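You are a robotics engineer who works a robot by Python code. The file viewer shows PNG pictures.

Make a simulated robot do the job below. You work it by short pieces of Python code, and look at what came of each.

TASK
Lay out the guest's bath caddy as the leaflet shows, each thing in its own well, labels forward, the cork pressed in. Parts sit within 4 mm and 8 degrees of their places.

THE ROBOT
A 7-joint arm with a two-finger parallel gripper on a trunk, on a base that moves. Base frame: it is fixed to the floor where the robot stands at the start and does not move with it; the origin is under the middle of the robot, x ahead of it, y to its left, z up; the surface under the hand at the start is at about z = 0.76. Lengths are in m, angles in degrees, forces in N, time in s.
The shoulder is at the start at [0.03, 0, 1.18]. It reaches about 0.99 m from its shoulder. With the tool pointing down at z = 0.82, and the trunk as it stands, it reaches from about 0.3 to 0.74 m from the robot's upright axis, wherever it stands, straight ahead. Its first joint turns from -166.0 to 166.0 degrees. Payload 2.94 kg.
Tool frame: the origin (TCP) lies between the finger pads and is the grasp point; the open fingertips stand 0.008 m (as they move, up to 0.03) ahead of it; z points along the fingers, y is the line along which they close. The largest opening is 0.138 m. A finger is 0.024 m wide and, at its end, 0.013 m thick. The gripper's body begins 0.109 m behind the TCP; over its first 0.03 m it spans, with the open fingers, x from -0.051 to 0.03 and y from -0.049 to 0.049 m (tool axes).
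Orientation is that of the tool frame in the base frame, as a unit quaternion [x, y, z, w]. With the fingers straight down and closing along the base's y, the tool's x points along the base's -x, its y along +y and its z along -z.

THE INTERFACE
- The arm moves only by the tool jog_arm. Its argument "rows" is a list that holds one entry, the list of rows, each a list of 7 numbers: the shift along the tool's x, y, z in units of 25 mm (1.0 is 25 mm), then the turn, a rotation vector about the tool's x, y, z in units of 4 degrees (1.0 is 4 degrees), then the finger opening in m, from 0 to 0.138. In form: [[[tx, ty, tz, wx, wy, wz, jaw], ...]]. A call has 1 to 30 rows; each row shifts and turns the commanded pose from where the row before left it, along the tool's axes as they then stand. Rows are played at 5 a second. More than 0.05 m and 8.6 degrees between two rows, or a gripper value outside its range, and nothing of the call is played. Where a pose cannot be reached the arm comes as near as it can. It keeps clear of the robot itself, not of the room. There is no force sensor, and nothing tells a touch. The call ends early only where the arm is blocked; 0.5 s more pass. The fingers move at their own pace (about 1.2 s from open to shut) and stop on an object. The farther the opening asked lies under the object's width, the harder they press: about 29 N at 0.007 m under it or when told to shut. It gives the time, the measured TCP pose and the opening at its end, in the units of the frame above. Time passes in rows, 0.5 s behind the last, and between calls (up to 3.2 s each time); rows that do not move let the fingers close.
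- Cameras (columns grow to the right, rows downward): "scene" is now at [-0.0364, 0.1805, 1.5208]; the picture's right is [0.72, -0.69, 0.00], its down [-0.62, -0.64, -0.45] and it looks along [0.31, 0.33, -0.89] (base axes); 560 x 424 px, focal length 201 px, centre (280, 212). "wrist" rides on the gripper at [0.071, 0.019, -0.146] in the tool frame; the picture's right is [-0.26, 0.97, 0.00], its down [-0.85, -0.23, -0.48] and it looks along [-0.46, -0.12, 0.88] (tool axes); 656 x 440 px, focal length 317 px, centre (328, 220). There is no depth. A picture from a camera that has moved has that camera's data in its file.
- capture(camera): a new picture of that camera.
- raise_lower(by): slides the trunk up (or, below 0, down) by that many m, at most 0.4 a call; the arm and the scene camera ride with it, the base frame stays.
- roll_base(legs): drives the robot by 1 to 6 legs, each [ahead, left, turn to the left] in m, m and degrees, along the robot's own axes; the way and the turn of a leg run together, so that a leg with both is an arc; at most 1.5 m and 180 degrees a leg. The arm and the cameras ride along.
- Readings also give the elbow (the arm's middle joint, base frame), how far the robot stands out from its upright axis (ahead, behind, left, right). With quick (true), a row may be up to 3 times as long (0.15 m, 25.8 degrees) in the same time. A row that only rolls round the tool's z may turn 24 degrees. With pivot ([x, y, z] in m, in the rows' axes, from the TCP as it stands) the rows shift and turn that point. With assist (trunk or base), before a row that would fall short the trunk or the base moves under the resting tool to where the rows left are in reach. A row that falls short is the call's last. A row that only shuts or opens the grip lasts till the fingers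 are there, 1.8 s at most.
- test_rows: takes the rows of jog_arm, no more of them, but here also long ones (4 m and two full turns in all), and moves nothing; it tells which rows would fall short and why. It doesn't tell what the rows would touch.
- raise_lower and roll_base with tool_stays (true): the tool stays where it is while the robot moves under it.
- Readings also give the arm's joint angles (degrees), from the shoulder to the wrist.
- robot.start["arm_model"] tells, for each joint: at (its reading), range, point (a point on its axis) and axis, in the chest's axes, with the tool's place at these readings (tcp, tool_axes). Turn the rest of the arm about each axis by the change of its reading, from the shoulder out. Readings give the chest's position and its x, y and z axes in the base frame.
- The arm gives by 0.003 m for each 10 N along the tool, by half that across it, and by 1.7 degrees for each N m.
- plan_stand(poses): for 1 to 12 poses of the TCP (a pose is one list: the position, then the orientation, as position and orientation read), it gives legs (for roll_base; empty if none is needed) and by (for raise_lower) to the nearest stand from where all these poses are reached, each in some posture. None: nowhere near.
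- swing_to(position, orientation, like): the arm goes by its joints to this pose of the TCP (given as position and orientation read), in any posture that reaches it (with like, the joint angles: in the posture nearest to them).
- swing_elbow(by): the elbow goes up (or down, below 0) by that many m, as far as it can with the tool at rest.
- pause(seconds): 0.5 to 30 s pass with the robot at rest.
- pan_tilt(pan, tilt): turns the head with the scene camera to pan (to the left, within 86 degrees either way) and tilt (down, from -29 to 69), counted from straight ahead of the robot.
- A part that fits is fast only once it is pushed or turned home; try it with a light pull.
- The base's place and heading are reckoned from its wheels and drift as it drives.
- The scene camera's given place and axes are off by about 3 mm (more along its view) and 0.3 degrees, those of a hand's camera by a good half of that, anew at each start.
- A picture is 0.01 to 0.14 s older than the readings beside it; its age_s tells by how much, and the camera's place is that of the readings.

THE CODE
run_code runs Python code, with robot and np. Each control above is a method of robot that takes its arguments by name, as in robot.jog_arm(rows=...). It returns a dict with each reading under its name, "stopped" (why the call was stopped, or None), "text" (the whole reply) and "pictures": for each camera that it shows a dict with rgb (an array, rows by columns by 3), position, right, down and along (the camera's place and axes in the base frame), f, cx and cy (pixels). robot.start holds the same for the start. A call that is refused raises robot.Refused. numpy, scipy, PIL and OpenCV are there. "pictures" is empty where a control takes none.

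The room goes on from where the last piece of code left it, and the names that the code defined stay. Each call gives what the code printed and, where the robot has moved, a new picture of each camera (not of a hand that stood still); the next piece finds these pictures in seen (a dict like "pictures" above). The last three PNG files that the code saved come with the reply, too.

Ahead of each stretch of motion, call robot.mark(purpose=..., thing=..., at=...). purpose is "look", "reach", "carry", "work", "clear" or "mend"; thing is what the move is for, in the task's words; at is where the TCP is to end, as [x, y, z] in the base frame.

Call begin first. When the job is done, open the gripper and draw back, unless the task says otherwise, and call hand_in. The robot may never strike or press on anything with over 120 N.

Request:
begin()

```text
The code runs in /workdir/runs/start0.
clock: 0.0
position: [0.3158, 0.2925, 1.098]
orientation: [0.003, 1.0, -0.007, -0.003]
opening: 0.1379
joint angles: [-52.3, 10.6, -7.4, 111.6, 1.4, 58.7, 44.6]
elbow: [0.0958, 0.0759, 1.5279]
trunk travel left (down, up): [-0.4, 0.054]
robot x, y, heading: [-0.0003, 0.0011, -0.0]
stands out: [0.371, 0.283, 0.387, 0.283]
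chest position: [0.0005, -0.0002, 1.1788]
chest axes: [[1.0, 0.0, 0.0], [0.0, 1.0, 0.0], [0.0, 0.0, 1.0]]
head pan, tilt: [46.2, 63.1]
at 0 s; pictures: scene, wrist
```

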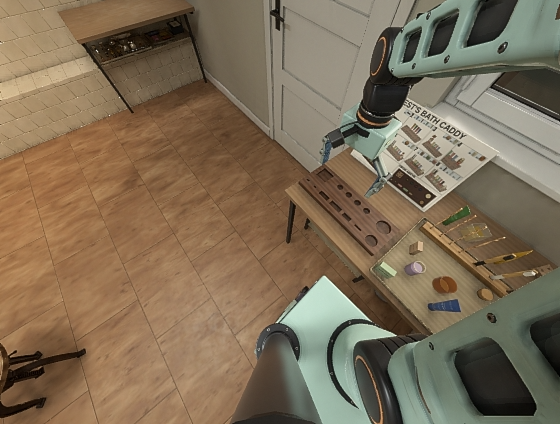

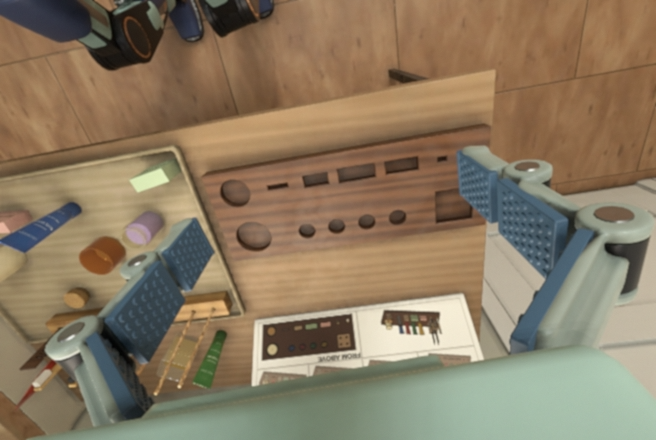

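```python
import numpy as np, cv2
from PIL import Image
print(robot.start.keys())
for k,v in robot.start.items():
    if k!='pictures': print(k, v)
for c,p in robot.start['pictures'].items():
    print(c,{k:v for k,v in p.items() if k!='rgb'})
def save(rgb,name,box=None,s=3):
    im=Image.fromarray(rgb)
    if box: im=im.crop(box)
    im=im.resize((int(im.width*s),int(im.height*s)),Image.LANCZOS)
    im.save(name)
P0=robot.start['pictures']
save(P0['scene']['rgb'],'a.png',(280,80,560,350),4)
save(P0['wrist']['rgb'],'b.png',None,2)
print([m for m in dir(robot) if not m.startswith('_')])
```

```text
dict_keys(['stopped', 'text', 'clock', 'position', 'orientation', 'opening', 'joint angles', 'elbow', 'trunk travel left (down, up)', 'robot x, y, heading', 'stands out', 'chest position', 'chest axes', 'head pan, tilt', 'pictures', 'arm_model'])
stopped None
text clock: 0.0
position: [0.3158, 0.2925, 1.098]
orientation: [0.003, 1.0, -0.007, -0.003]
opening: 0.1379
joint angles: [-52.3, 10.6, -7.4, 111.6, 1.4, 58.7, 44.6]
elbow: [0.0958, 0.0759, 1.5279]
trunk travel left (down, up): [-0.4, 0.054]
robot x, y, heading: [-0.0003, 0.0011, -0.0]
stands out: [0.371, 0.283, 0.387, 0.283]
chest position: [0.0005, -0.0002, 1.1788]
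chest axes: [[1.0, 0.0, 0.0], [0.0, 1.0, 0.0], [0.0, 0.0, 1.0]]
head pan, tilt: [46.2, 63.1]
clock 0.0
position [0.3158, 0.2925, 1.098]
orientation [0.003, 1.0, -0.007, -0.003]
opening 0.1379
joint angles [-52.3, 10.6, -7.4, 111.6, 1.4, 58.7, 44.6]
elbow [0.0958, 0.0759, 1.5279]
trunk travel left (down, up) [-0.4, 0.054]
robot x, y, heading [-0.0003, 0.0011, -0.0]
stands out [0.371, 0.283, 0.387, 0.283]
chest position [0.0005, -0.0002, 1.1788]
chest axes [[1.0, 0.0, 0.0], [0.0, 1.0, 0.0], [0.0, 0.0, 1.0]]
head pan, tilt [46.2, 63.1]
arm_model {'at': [-52.33, 10.58, -7.4, 111.65, 1.36, 58.67, 44.64], 'range': [[-164.0, 164.0], [-84.0, 118.0], [-147.0, 147.0], [2.0, 147.0], [-164.0, 164.0], [-115.0, 115.0], [-172.0, 172.0]], 'point': [[0.03, 0.0, -0.14], [0.03, 0.0, 0.0], [0.0421, 0.0157, 0.1062], [0.0943, 0.076, 0.3476], [0.1746, 0.1555, 0.317], [0.3191, 0.2961, 0.1904], [0.3186, 0.2952, 0.1204]], 'axis': [[0.0, 0.0, -1.0], [-0.7916, 0.6111, 0.0], [0.1122, 0.1454, 0.983], [-0.7076, 0.7062, -0.0236], [0.607, 0.5904, -0.5319], [-0.6989, 0.7152, -0.0036], [-0.0076, -0.0124, -0.9999]], 'slides': [False, False, False, False, False, False, False], 'tcp': [0.317, 0.2927, -0.0815], 'tool_axes': [[-1.0, 0.0053, 0.0075], [0.0052, 0.9999, -0.0124], [-0.0076, -0.0124, -0.9999]]}
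scene {'position': array([-0.0364,  0.1805,  1.5208]), 'right': array([ 0.7217, -0.6922,  0.    ]), 'down': array([-0.6175, -0.6439, -0.4518]), 'along': array([ 0.3127,  0.3261, -0.8921]), 'f': 201.4, 'cx': 280.0, 'cy': 212.0, 'age_s': 0.102}
wrist {'position': array([0.2471, 0.3125, 1.2444]), 'right': array([ 0.2664,  0.9638, -0.0144]), 'down': array([ 0.8508, -0.2281,  0.4734]), 'along': array([ 0.4529, -0.1383, -0.8808]), 'f': 317.3, 'cx': 328.0, 'cy': 220.0, 'age_s': 0.129}
['Refused', 'start']
at 0 s; pictures: a.png, b.png
```

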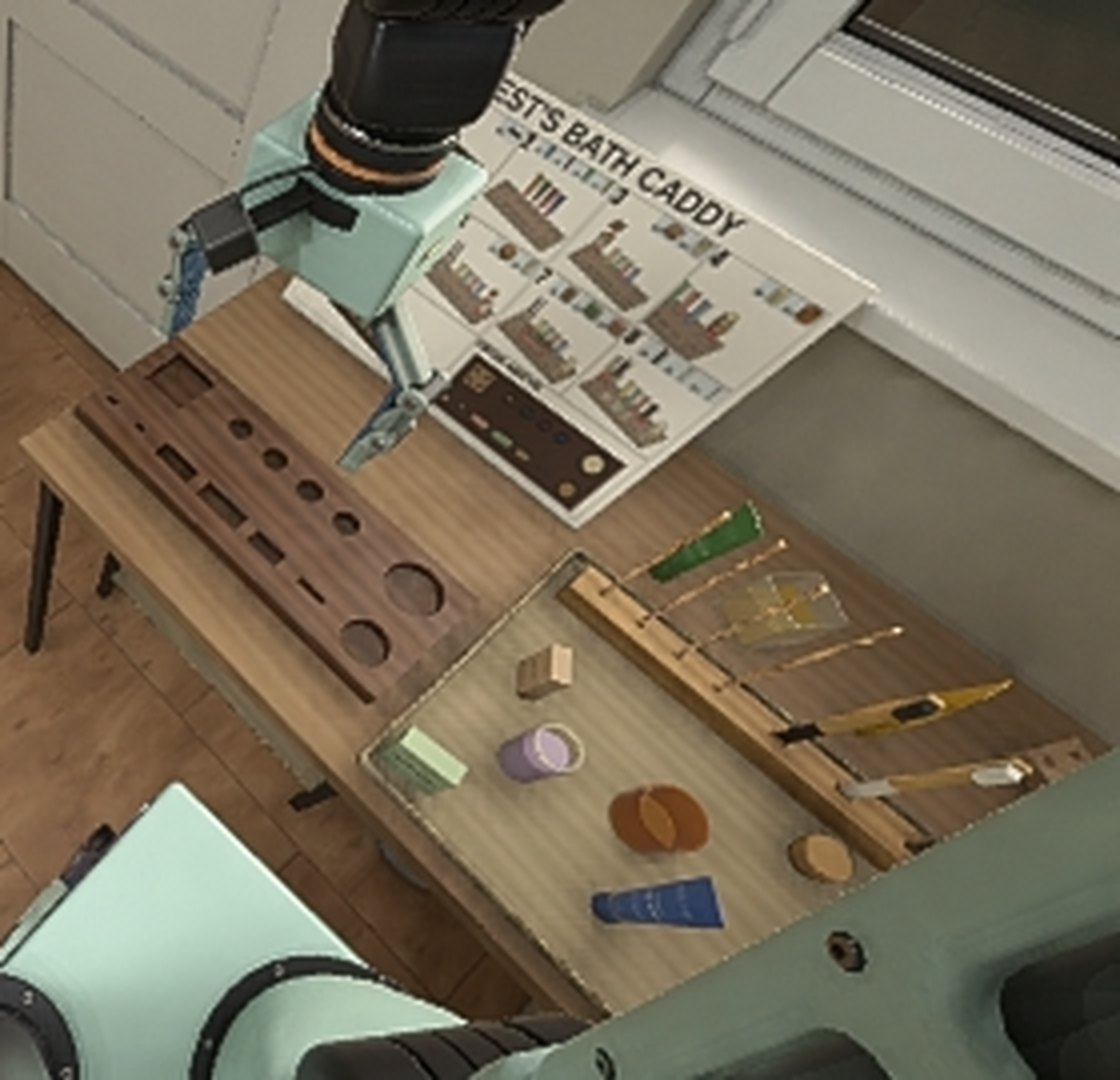

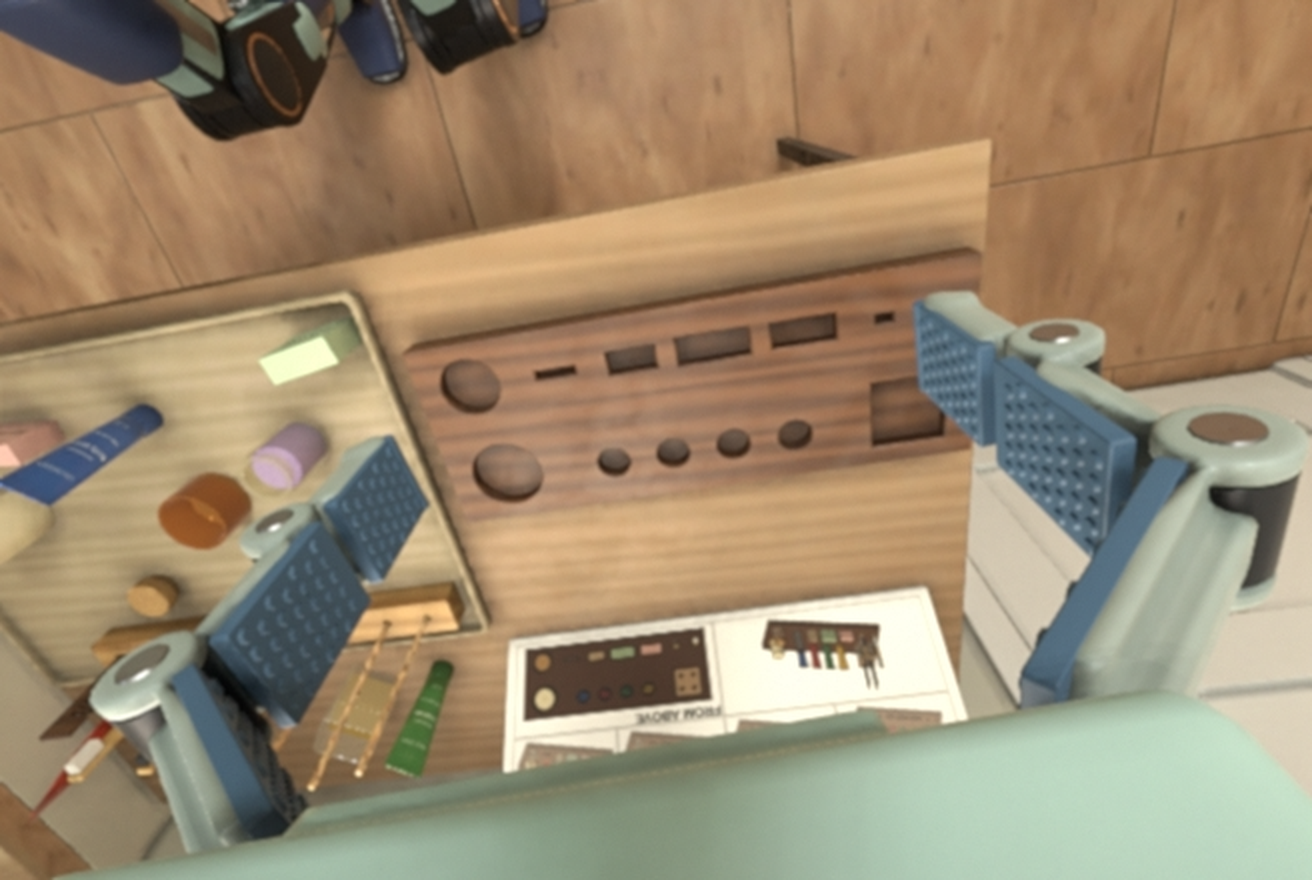

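```python
from scipy.spatial.transform import Rotation as Rot
def ray(p,u,v):
    d=p['along']+p['right']*(u-p['cx'])/p['f']+p['down']*(v-p['cy'])/p['f']
    return np.array(p['position']),d/np.linalg.norm(d)
def onz(p,u,v,z):
    o,d=ray(p,u,v); t=(z-o[2])/d[2]; return o+t*d
def proj(p,X):
    X=np.asarray(X,float)-p['position']
    z=X@p['along']
    return np.stack([p['cx']+p['f']*(X@p['right'])/z,p['cy']+p['f']*(X@p['down'])/z],-1)
def tri(obs):
    A=np.zeros((3,3));b=np.zeros(3)
    for p,u,v in obs:
        o,d=ray(p,u,v);M=np.eye(3)-np.outer(d,d);A+=M;b+=M@o
    X=np.linalg.solve(A,b)
    return X,[np.round(proj(p,X)-[u,v],1) for p,u,v in obs]
def ortho(p,z,x0,x1,y0,y1,res=0.001):
    # picture: up=+x, left=+y
    xs=np.arange(x1,x0,-res);ys=np.arange(y1,y0,-res)
    Y,X=np.meshgrid(ys,xs)
    uv=proj(p,np.stack([X,Y,np.full_like(X,z)],-1)).astype(np.float32)
    return cv2.remap(p['rgb'],uv[...,0]-0.5,uv[...,1]-0.5,cv2.INTER_CUBIC)
np.set_printoptions(precision=4,suppress=True)
S=P0['scene'];W=P0['wrist']
print(tri([(S,280+22/4,80+440/4),(W,990/2,141/2)]))
print(tri([(S,280+413/4,80+588/4),(W,508/2,472/2)]))
print(tri([(S,280+364/4,80+642/4),(W,470/2,385/2)]))
print(tri([(S,280+241/4,80+428/4),(W,795/2,434/2)]))
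print(tri([(S,280+577/4,80+526/4),(W,510/2,640/2)]))
print(tri([(S,280+820/4,80+858/4),(W,152/2,597/2)]))
Image.fromarray(ortho(S,0.76,0.1,0.9,-0.6,0.6,0.001)).save('a.png')
Image.fromarray(ortho(W,0.76,0.1,0.9,-0.6,0.6,0.001)).save('b.png')
```

```text
(array([0.3346, 0.53  , 0.7388]), [array([0.1, 0.1]), array([ 0.6, -0.2])])
(array([0.4708, 0.1177, 0.7926]), [array([ 1.4, -0.6]), array([ 0.7, -3.4])])
(array([0.3913, 0.1178, 0.7894]), [array([ 1.6, -0.4]), array([ 1.2, -3.6])])
(array([0.5107, 0.3557, 0.7714]), [array([ 1.2, -0.2]), array([ 1.6, -2.7])])
(array([0.6599, 0.0402, 0.7815]), [array([ 1. , -0.9]), array([-0.2, -2.6])])
(array([ 0.5106, -0.2584,  0.7915]), [array([ 2.3, -1.1]), array([ 0.5, -4.1])])
at 0 s; pictures: a.png, b.png
```

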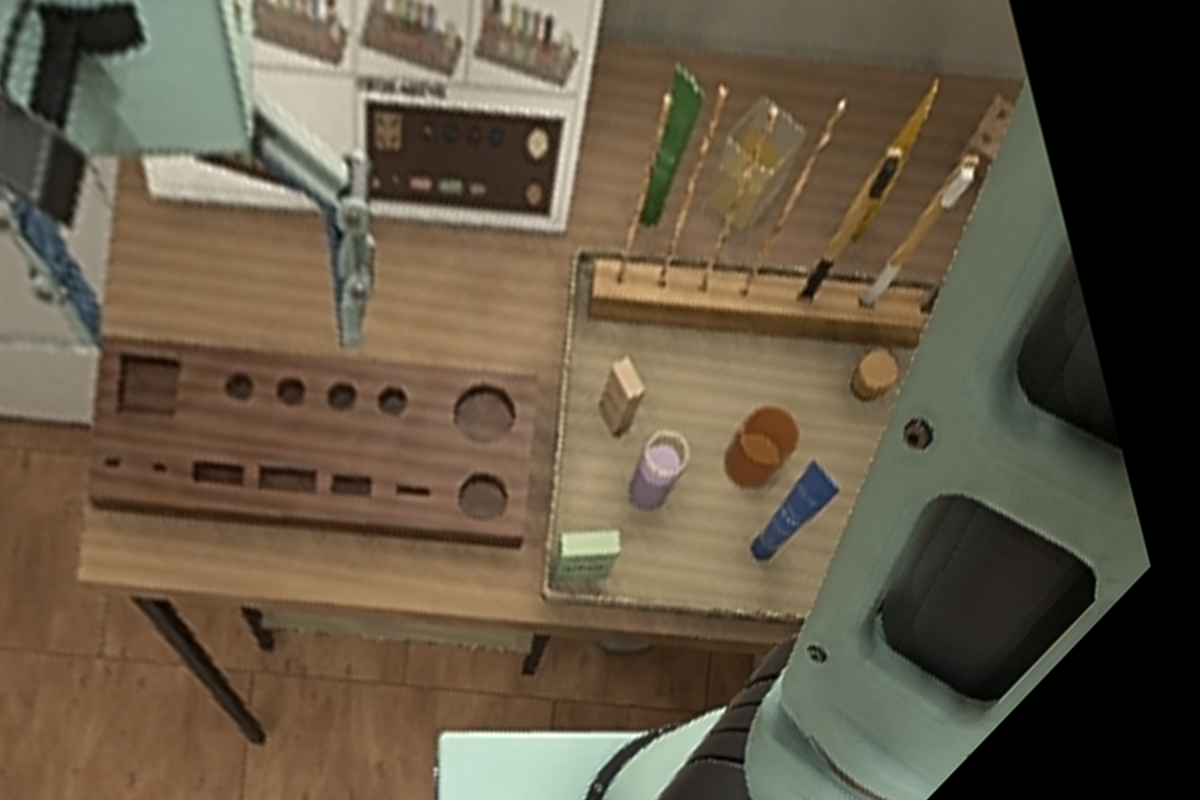

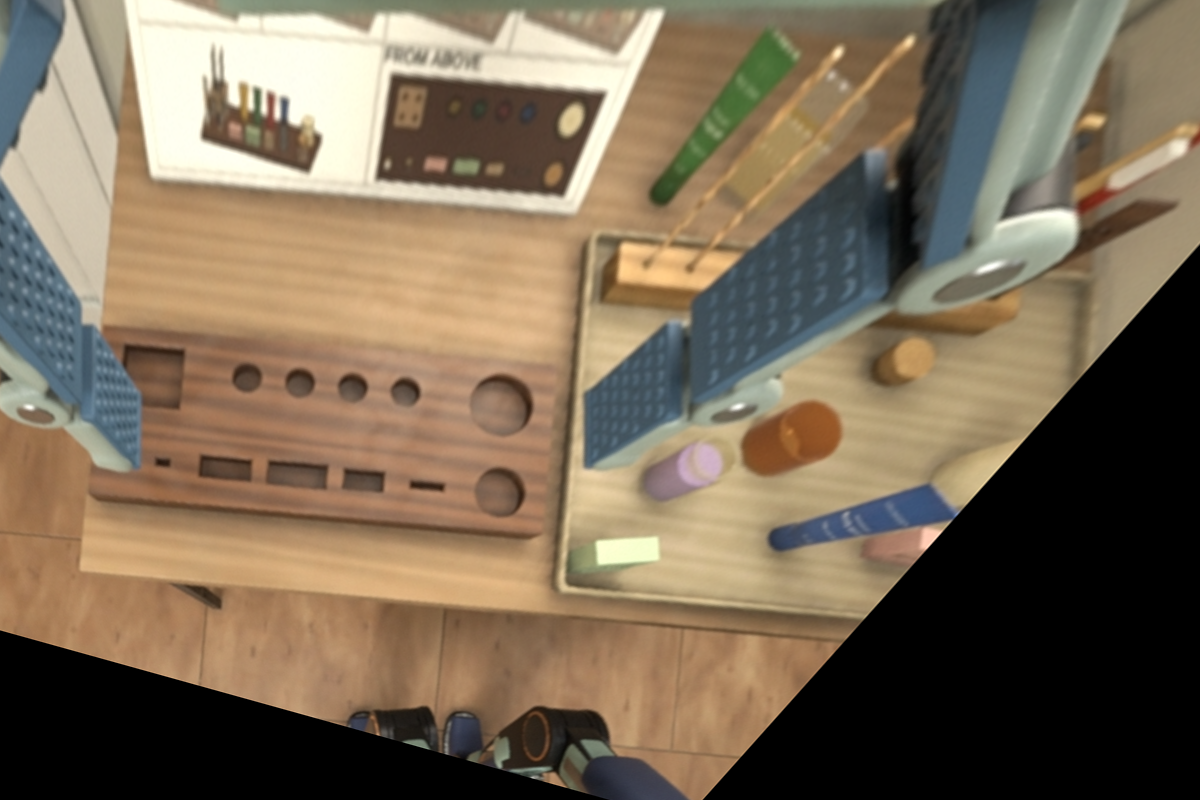

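```python
from scipy.spatial.transform import Slerp
import pickle
ST={'r':robot.start}
LOG=[]
def cur():
    r=ST['r']; return np.array(r['position'],float),Rot.from_quat(r['orientation'])
CMD={'p':None,'R':None,'jaw':0.138}
CMD['p'],CMD['R']=cur()
R0=Rot.from_matrix(np.array([[-1,0,0],[0,1,0],[0,0,-1.]]))
def ori(yaw=0,pitch=0,roll=0):
    # pitch>0: fingers point toward +x (after yaw); yaw about base z; roll about tool z
    return Rot.from_euler('z',yaw,degrees=True)*Rot.from_euler('y',-pitch,degrees=True)*R0*Rot.from_euler('z',roll,degrees=True)
def mkrows(poses,p=None,R=None):
    if p is None: p,R=CMD['p'],CMD['R']
    rows=[]
    for (q,Q,j) in poses:
        t=R.inv().apply(q-p)/0.025
        w=(R.inv()*Q).as_rotvec(degrees=True)/4
        rows.append([float(x) for x in (*t,*w,min(max(j,0),0.138))])
        p,R=q,Q
    return rows
def seg(p0,R0_,j0,p1,R1,j1,v=0.04,w=7.5,ease=True,n=None):
    p1=np.array(p1,float)
    d=np.linalg.norm(p1-p0);a=np.degrees((R0_.inv()*R1).magnitude())
    k=1.25 if ease else 1
    if n is None: n=max(1,int(np.ceil(max(d/v,a/w)*k-1e-6)))
    sl=Slerp([0,1],Rot.concatenate([R0_,R1]))
    out=[]
    for i in range(1,n+1):
        s=i/n
        if ease and n>2:
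            ta=0.2
            s=(s*s/(2*ta) if s<ta else (1-ta-(1-s)**2/(2*ta) if s>1-ta else s-ta/2))/(1-ta)
        s=min(max(s,0),1)
        out.append((p0+(p1-p0)*s,sl(s),j1))
    return out
def plan(wps):
    p,R,j=CMD['p'],CMD['R'],CMD['jaw'];out=[]
    for w in wps:
        p1=np.array(w.get('p',p),float);R1=w.get('R',R);j1=w.get('j',j)
        out+=seg(p,R,j,p1,R1,j1,w.get('v',0.04),w.get('w',7.5),w.get('ease',True),w.get('n'))
        p,R,j=p1,R1,j1
    return out
def show(r):
    print('t',r['clock'],'p',r['position'],'q',r['orientation'],'open',r['opening'],'J',r['joint angles'],'stopped',r['stopped'],'chest',r['chest position'],'base',r['robot x, y, heading'])
def play(poses,**kw):
    for i in range(0,len(poses),30):
        ch=poses[i:i+30]
        r=robot.jog_arm(rows=[mkrows(ch)],**kw)
        ST['r']=r;CMD['p'],CMD['R'],CMD['jaw']=ch[-1]
        p,R=cur()
        if r['stopped']:
            print('STOPPED',r['text']);CMD['p'],CMD['R']=p,R;break
    show(r)
    print('err mm',np.round((p-CMD['p'])*1000,1),'deg',np.round((R*CMD['R'].inv()).as_rotvec(degrees=True),2))
    return r
def go(*wps,**kw): return play(plan(wps),**kw)
def test(*wps):
    p,R,j=CMD['p'],CMD['R'],CMD['jaw'];ps=[]
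    for w in wps:
        p=np.array(w.get('p',p),float);R=w.get('R',R);ps.append((p,R,j))
    r=robot.test_rows(rows=[mkrows(ps)]);print(r['text']);return r
r=test(dict(p=[0.60,0.235,1.0],R=ori(0,45,15)))
print(r.keys())
R=ori(0,45,15);print(R.apply([-0.26,0.97,0]),R.apply([-0.46,-0.12,0.88]),np.array([0.60,0.235,1.0])+R.apply([0.071,0.019,-0.146]))
R=ori(0,45,-15);print(R.apply([-0.26,0.97,0]),R.apply([-0.46,-0.12,0.88]),np.array([0.60,0.235,1.0])+R.apply([0.071,0.019,-0.146]))
```

```text
every row is in reach
dict_keys(['stopped', 'text', 'every row is in reach', 'pictures'])
[0.3551 0.8697 0.3551] [ 0.9145 -0.235  -0.33  ] [0.4517 0.2717 1.0582]
[0.0001 1.0042 0.0001] [ 0.9584  0.0031 -0.2861] [0.4448 0.235  1.0513]
at 0 s; pictures: scene, wrist
```

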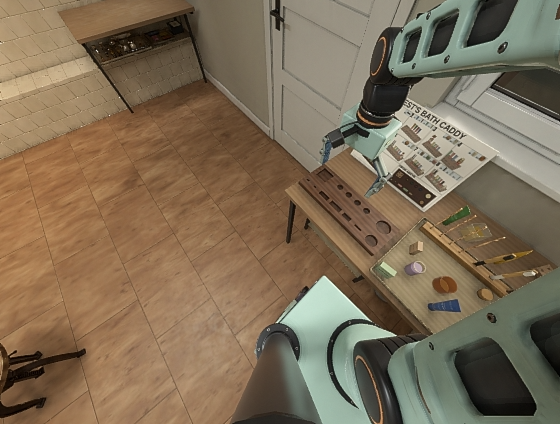

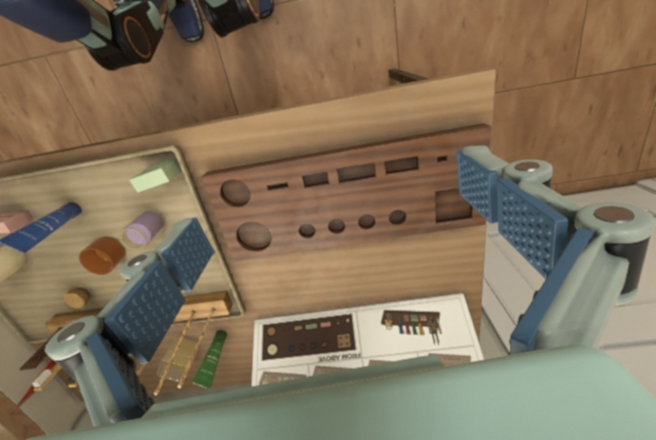

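```python
CAMOFF=np.array([0.071,0.019,-0.146])
def tcp_for_cam(c,R): return np.array(c)-R.apply(CAMOFF)
R=ori(0,62,-15);p=tcp_for_cam([0.465,0.245,1.03],R);print(p)
test(dict(p=p,R=R))
robot.mark(purpose='look',thing='leaflet',at=[float(x) for x in p])
r=go(dict(p=p,R=R))
PICS={'w0':P0['wrist'],'s0':P0['scene']}
PICS['w1']=robot.capture(camera='wrist')['pictures']['wrist']
save(PICS['w1']['rgb'][::-1,::-1].copy(),'a.png',None,2.5)
```

```text
[0.6284 0.245  1.0264]
every row is in reach
t 3.1 p [0.629, 0.2459, 1.026] q [-0.111, 0.851, -0.065, 0.51] open 0.1379 J [-89.2, 77.3, -77.5, 115.8, -37.7, -25.3, 97.1] stopped None chest [0.0, 0.0009, 1.1787] base [-0.0003, 0.0011, -0.0]
err mm [ 0.6  0.9 -0.4] deg [0.27 0.15 0.02]
at 3 s; pictures: scene, wrist, a.png
```

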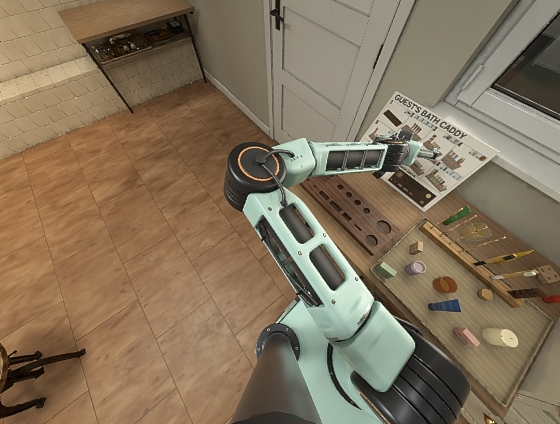

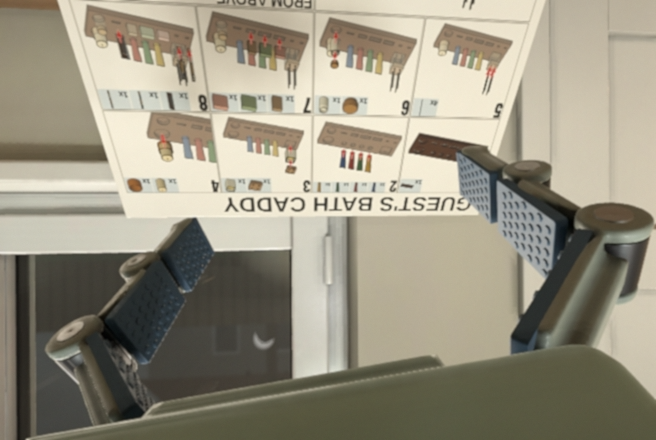

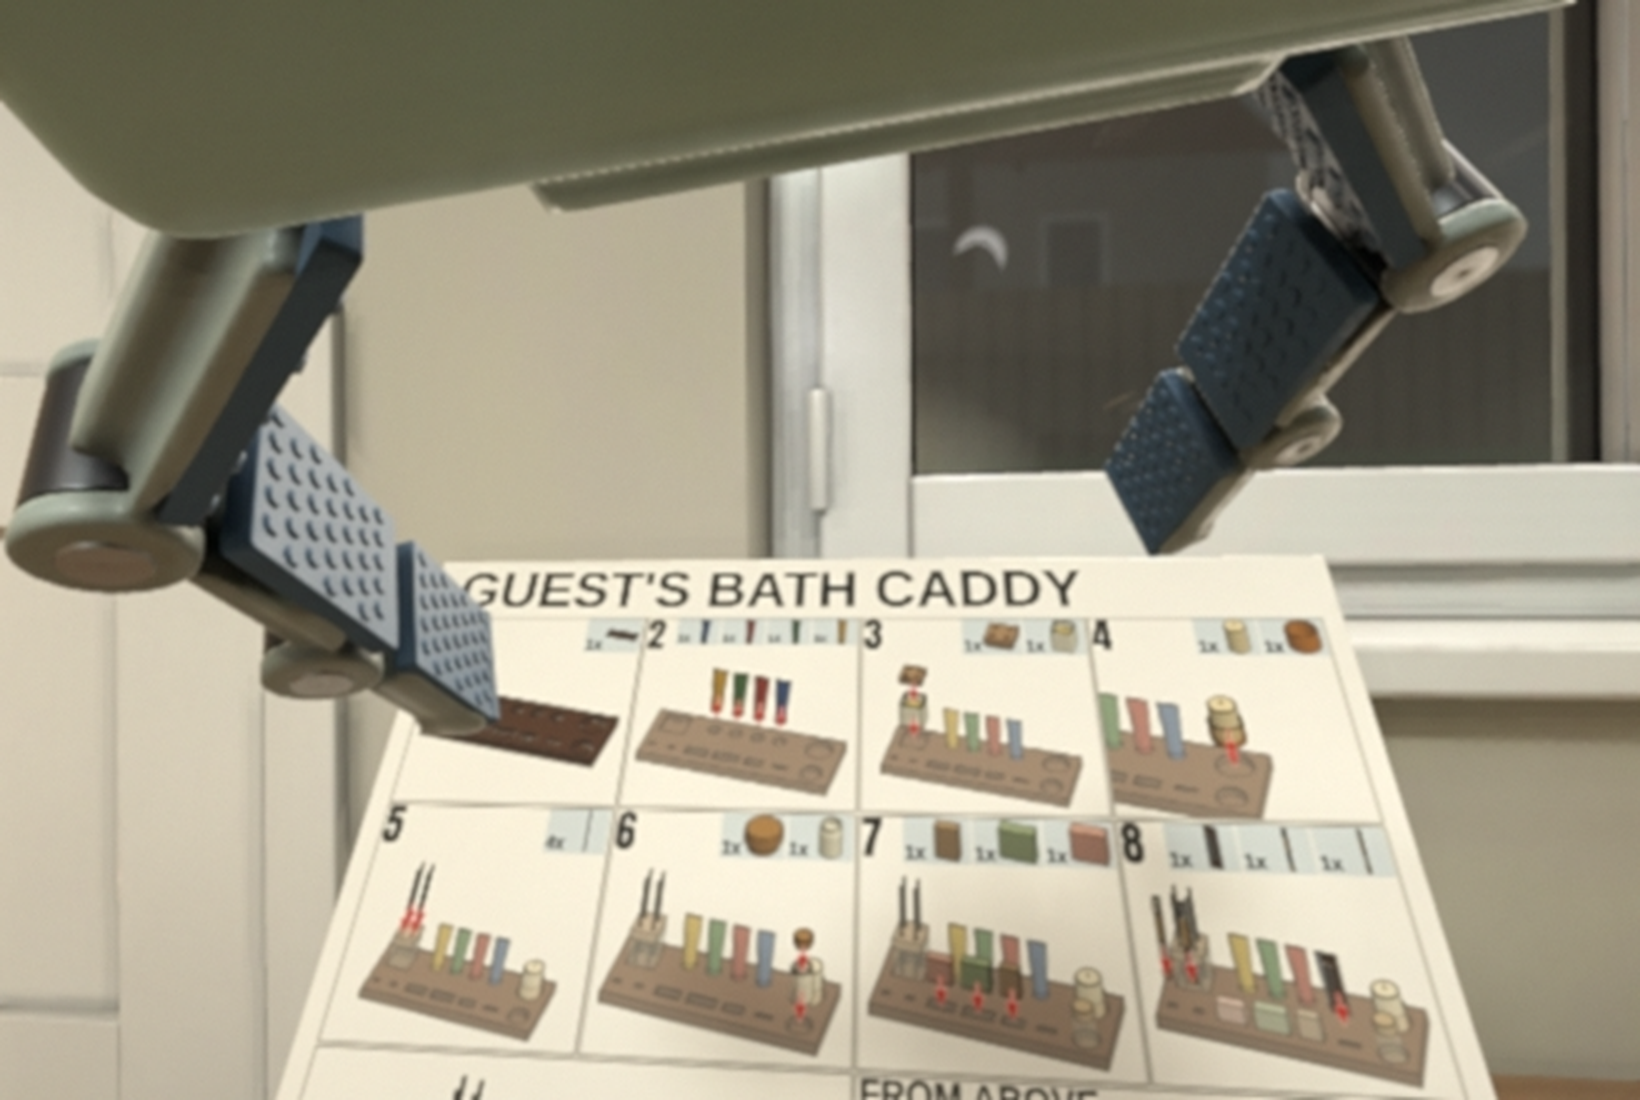

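```python
def cap(cam='wrist',n=4):
    ps=[robot.capture(camera=cam)['pictures'][cam] for i in range(n)]
    p=dict(ps[-1]);p['rgb']=np.clip(np.mean([q['rgb'].astype(float) for q in ps],0)+0.5,0,255).astype(np.uint8)
    return p
def sharp(im,s=1.0,a=1.0):
    f=im.astype(np.float32);return np.clip(f+a*(f-cv2.GaussianBlur(f,(0,0),s)),0,255).astype(np.uint8)
PICS['w1']=cap('wrist',6);PICS['s1']=cap('scene',4)
im=sharp(PICS['w1']['rgb'][::-1,::-1].copy(),1.2,1.5)
save(im,'a.png',(120,235,350,440),6)
save(im,'b.png',(335,235,590,440),6)
robot.mark(purpose='look',thing='tray with the things',at=[float(x) for x in CMD['p']])
r=robot.pan_tilt(pan=-5,tilt=58);ST['r']=r;show(r)
PICS['s2']=cap('scene',5)
print({k:v for k,v in PICS['s2'].items() if k!='rgb'})
save(sharp(PICS['s1']['rgb']),'c.png',(360,180,560,424),5)
```

```text
t 4.7 p [0.6289, 0.2454, 1.0262] q [-0.111, 0.85, -0.066, 0.511] open 0.1379 J [-89.2, 77.3, -77.5, 115.8, -37.6, -25.3, 97.1] stopped None chest [0.0, 0.0008, 1.1787] base [-0.0003, 0.0011, -0.0]
{'position': array([-0.0113,  0.1289,  1.5257]), 'right': array([-0.0881, -0.9961,  0.    ]), 'down': array([-0.8441,  0.0746, -0.531 ]), 'along': array([ 0.5289, -0.0468, -0.8474]), 'f': 201.4, 'cx': 280.0, 'cy': 212.0, 'age_s': 0.119}
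at 5 s; pictures: scene, wrist, a.png, b.png, c.png
```

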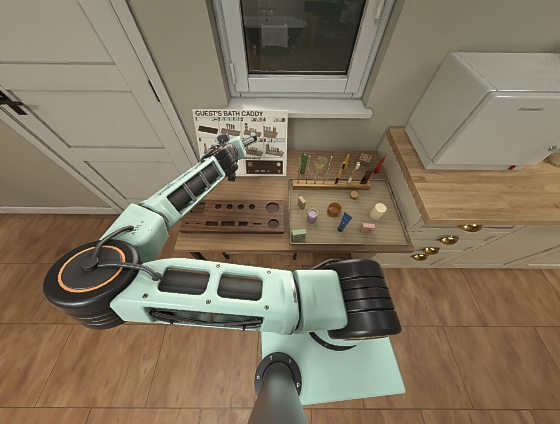

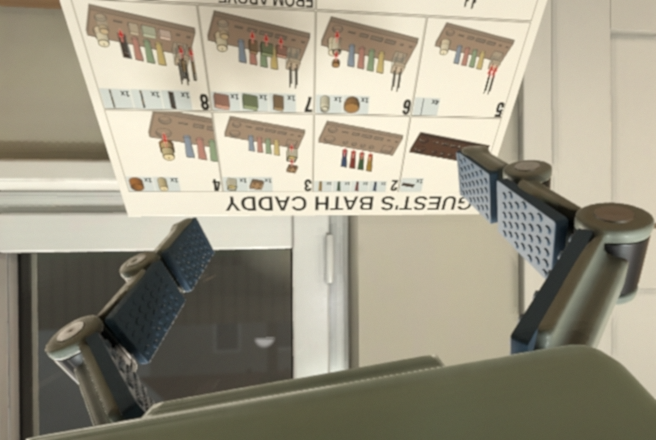

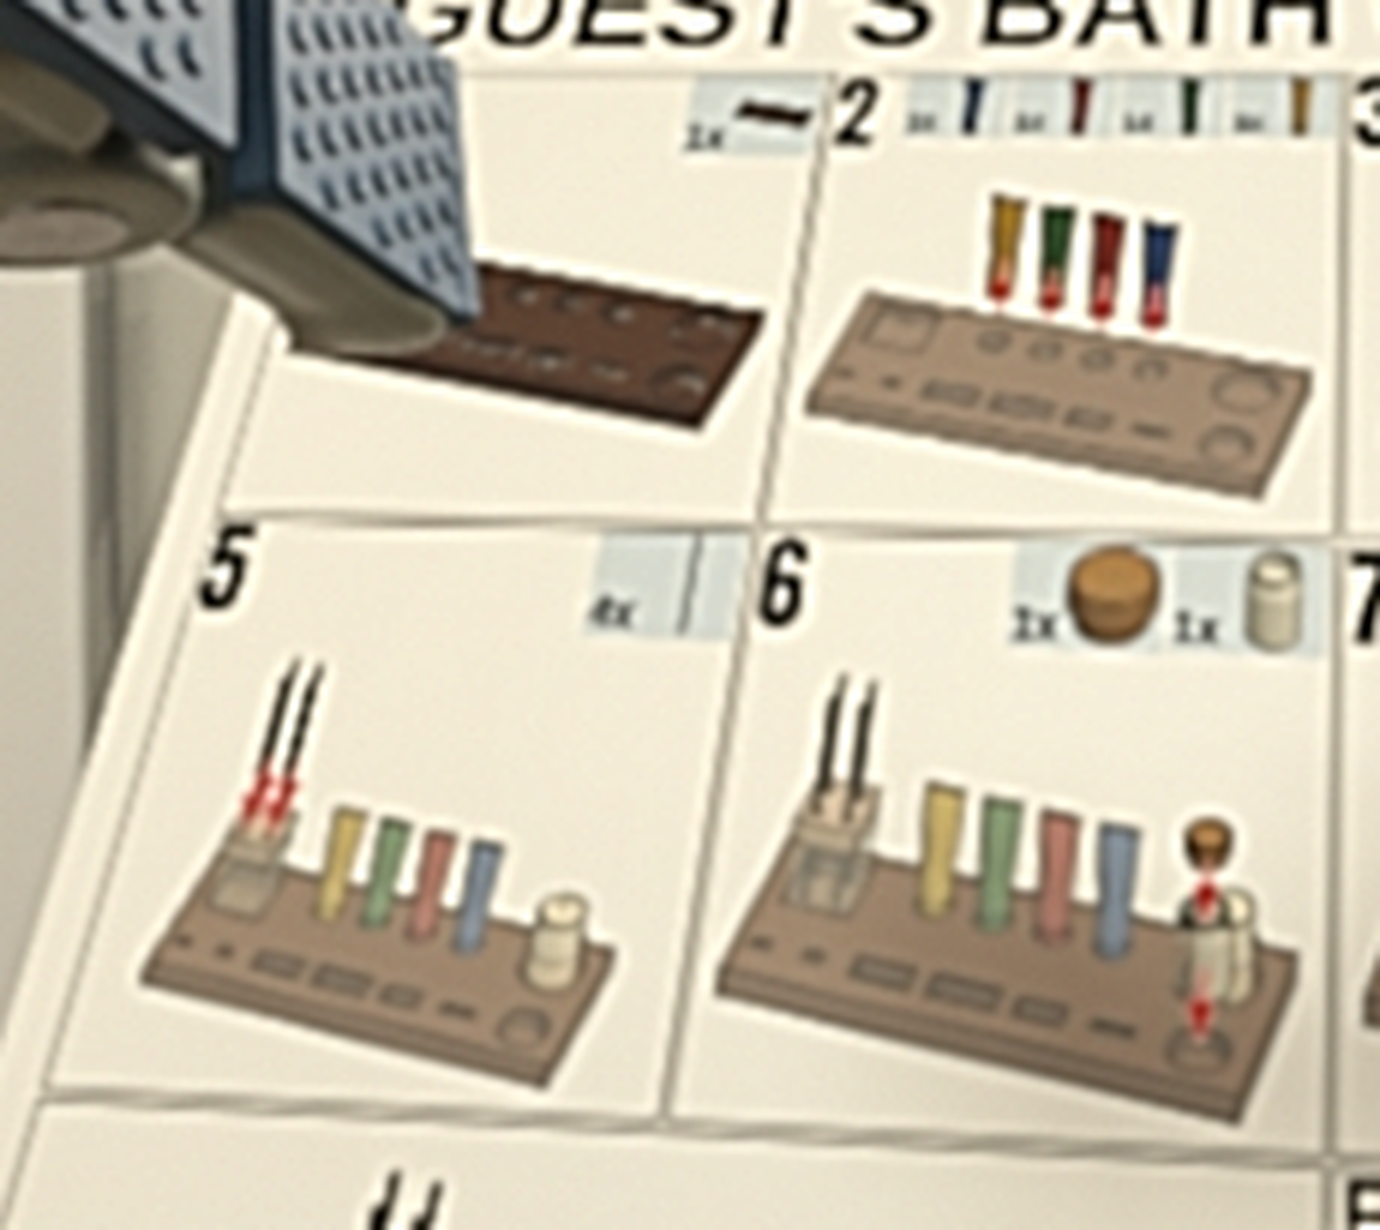

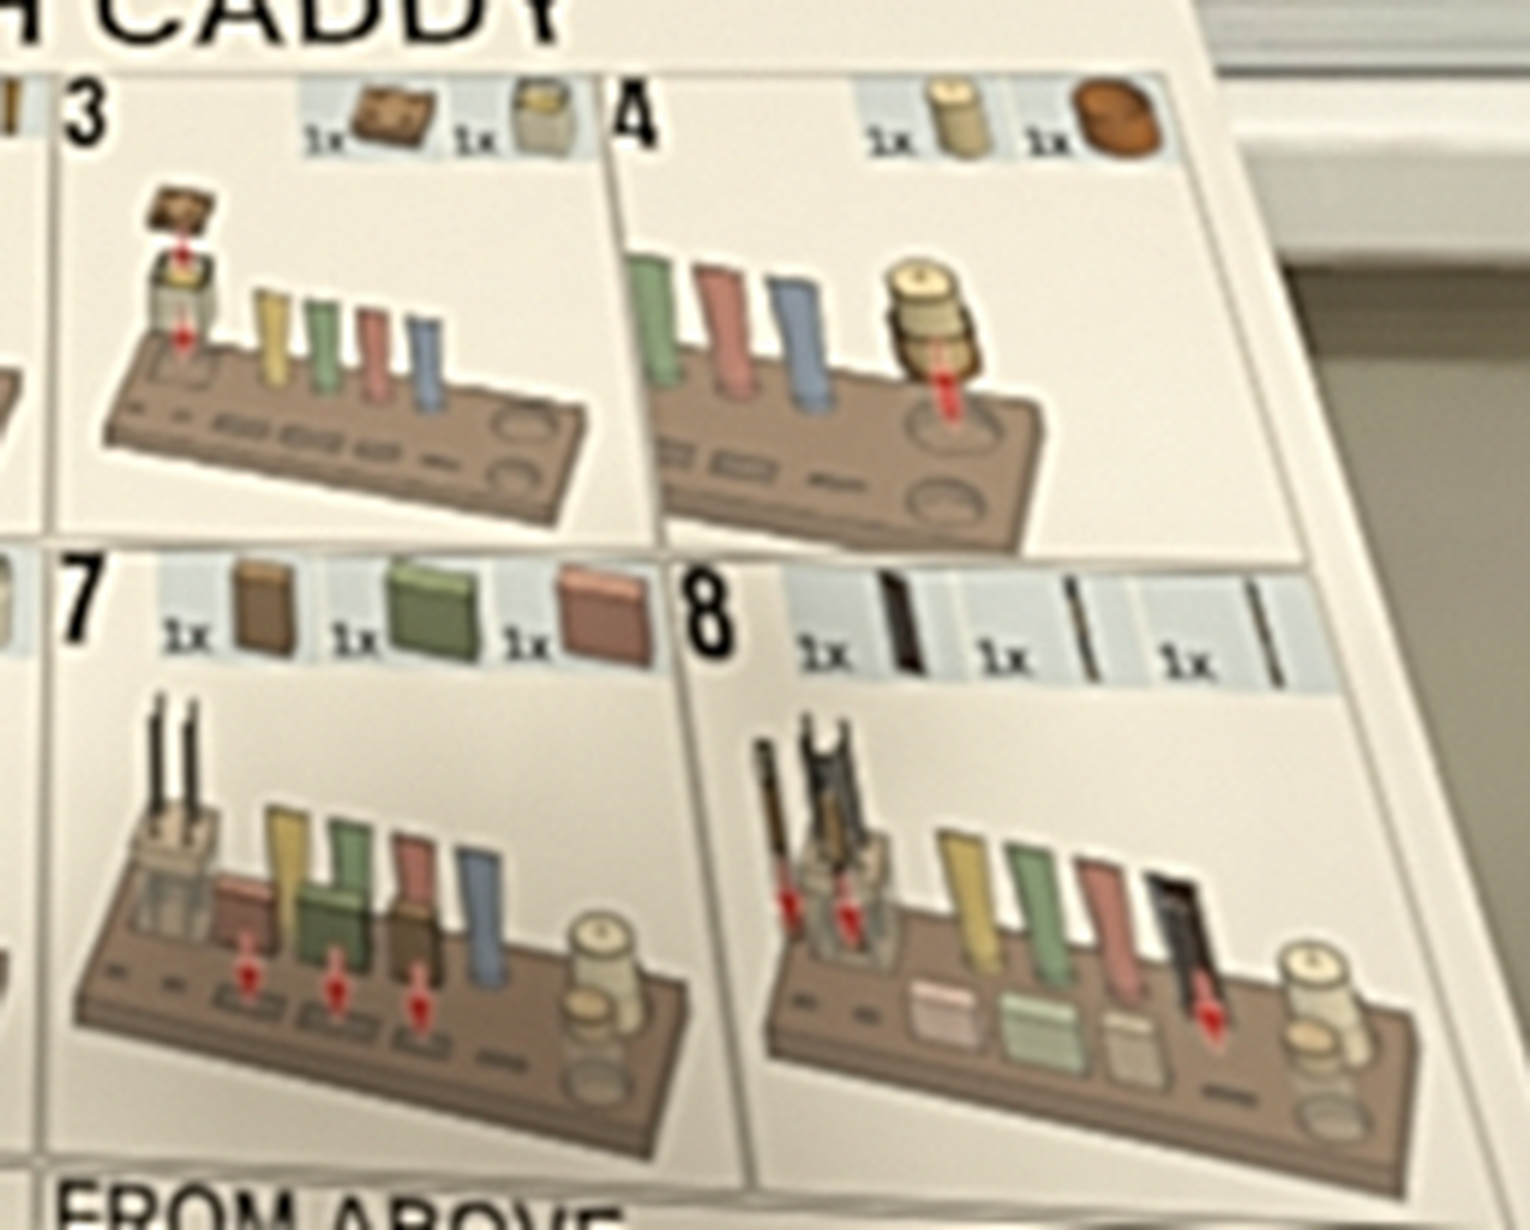

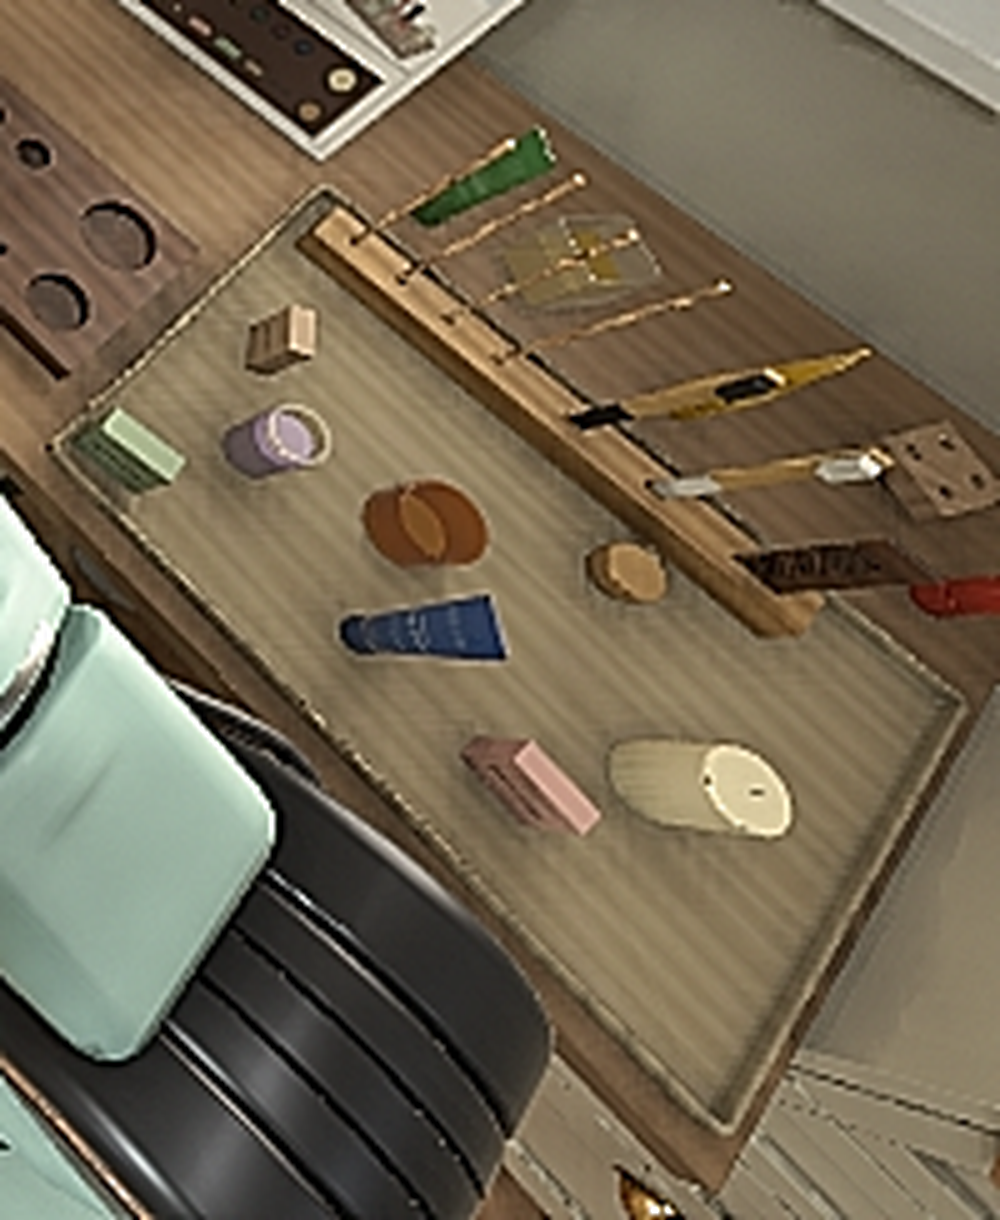

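```python
save(sharp(PICS['s2']['rgb']),'a.png',(170,100,430,260),6)
save(sharp(PICS['s1']['rgb']),'b.png',(290,80,510,280),6)
save(sharp(PICS['w0']['rgb'][::-1,::-1].copy()),'c.png',(160,40,420,160),6)
```

```text
at 5 s; pictures: a.png, b.png, c.png
```

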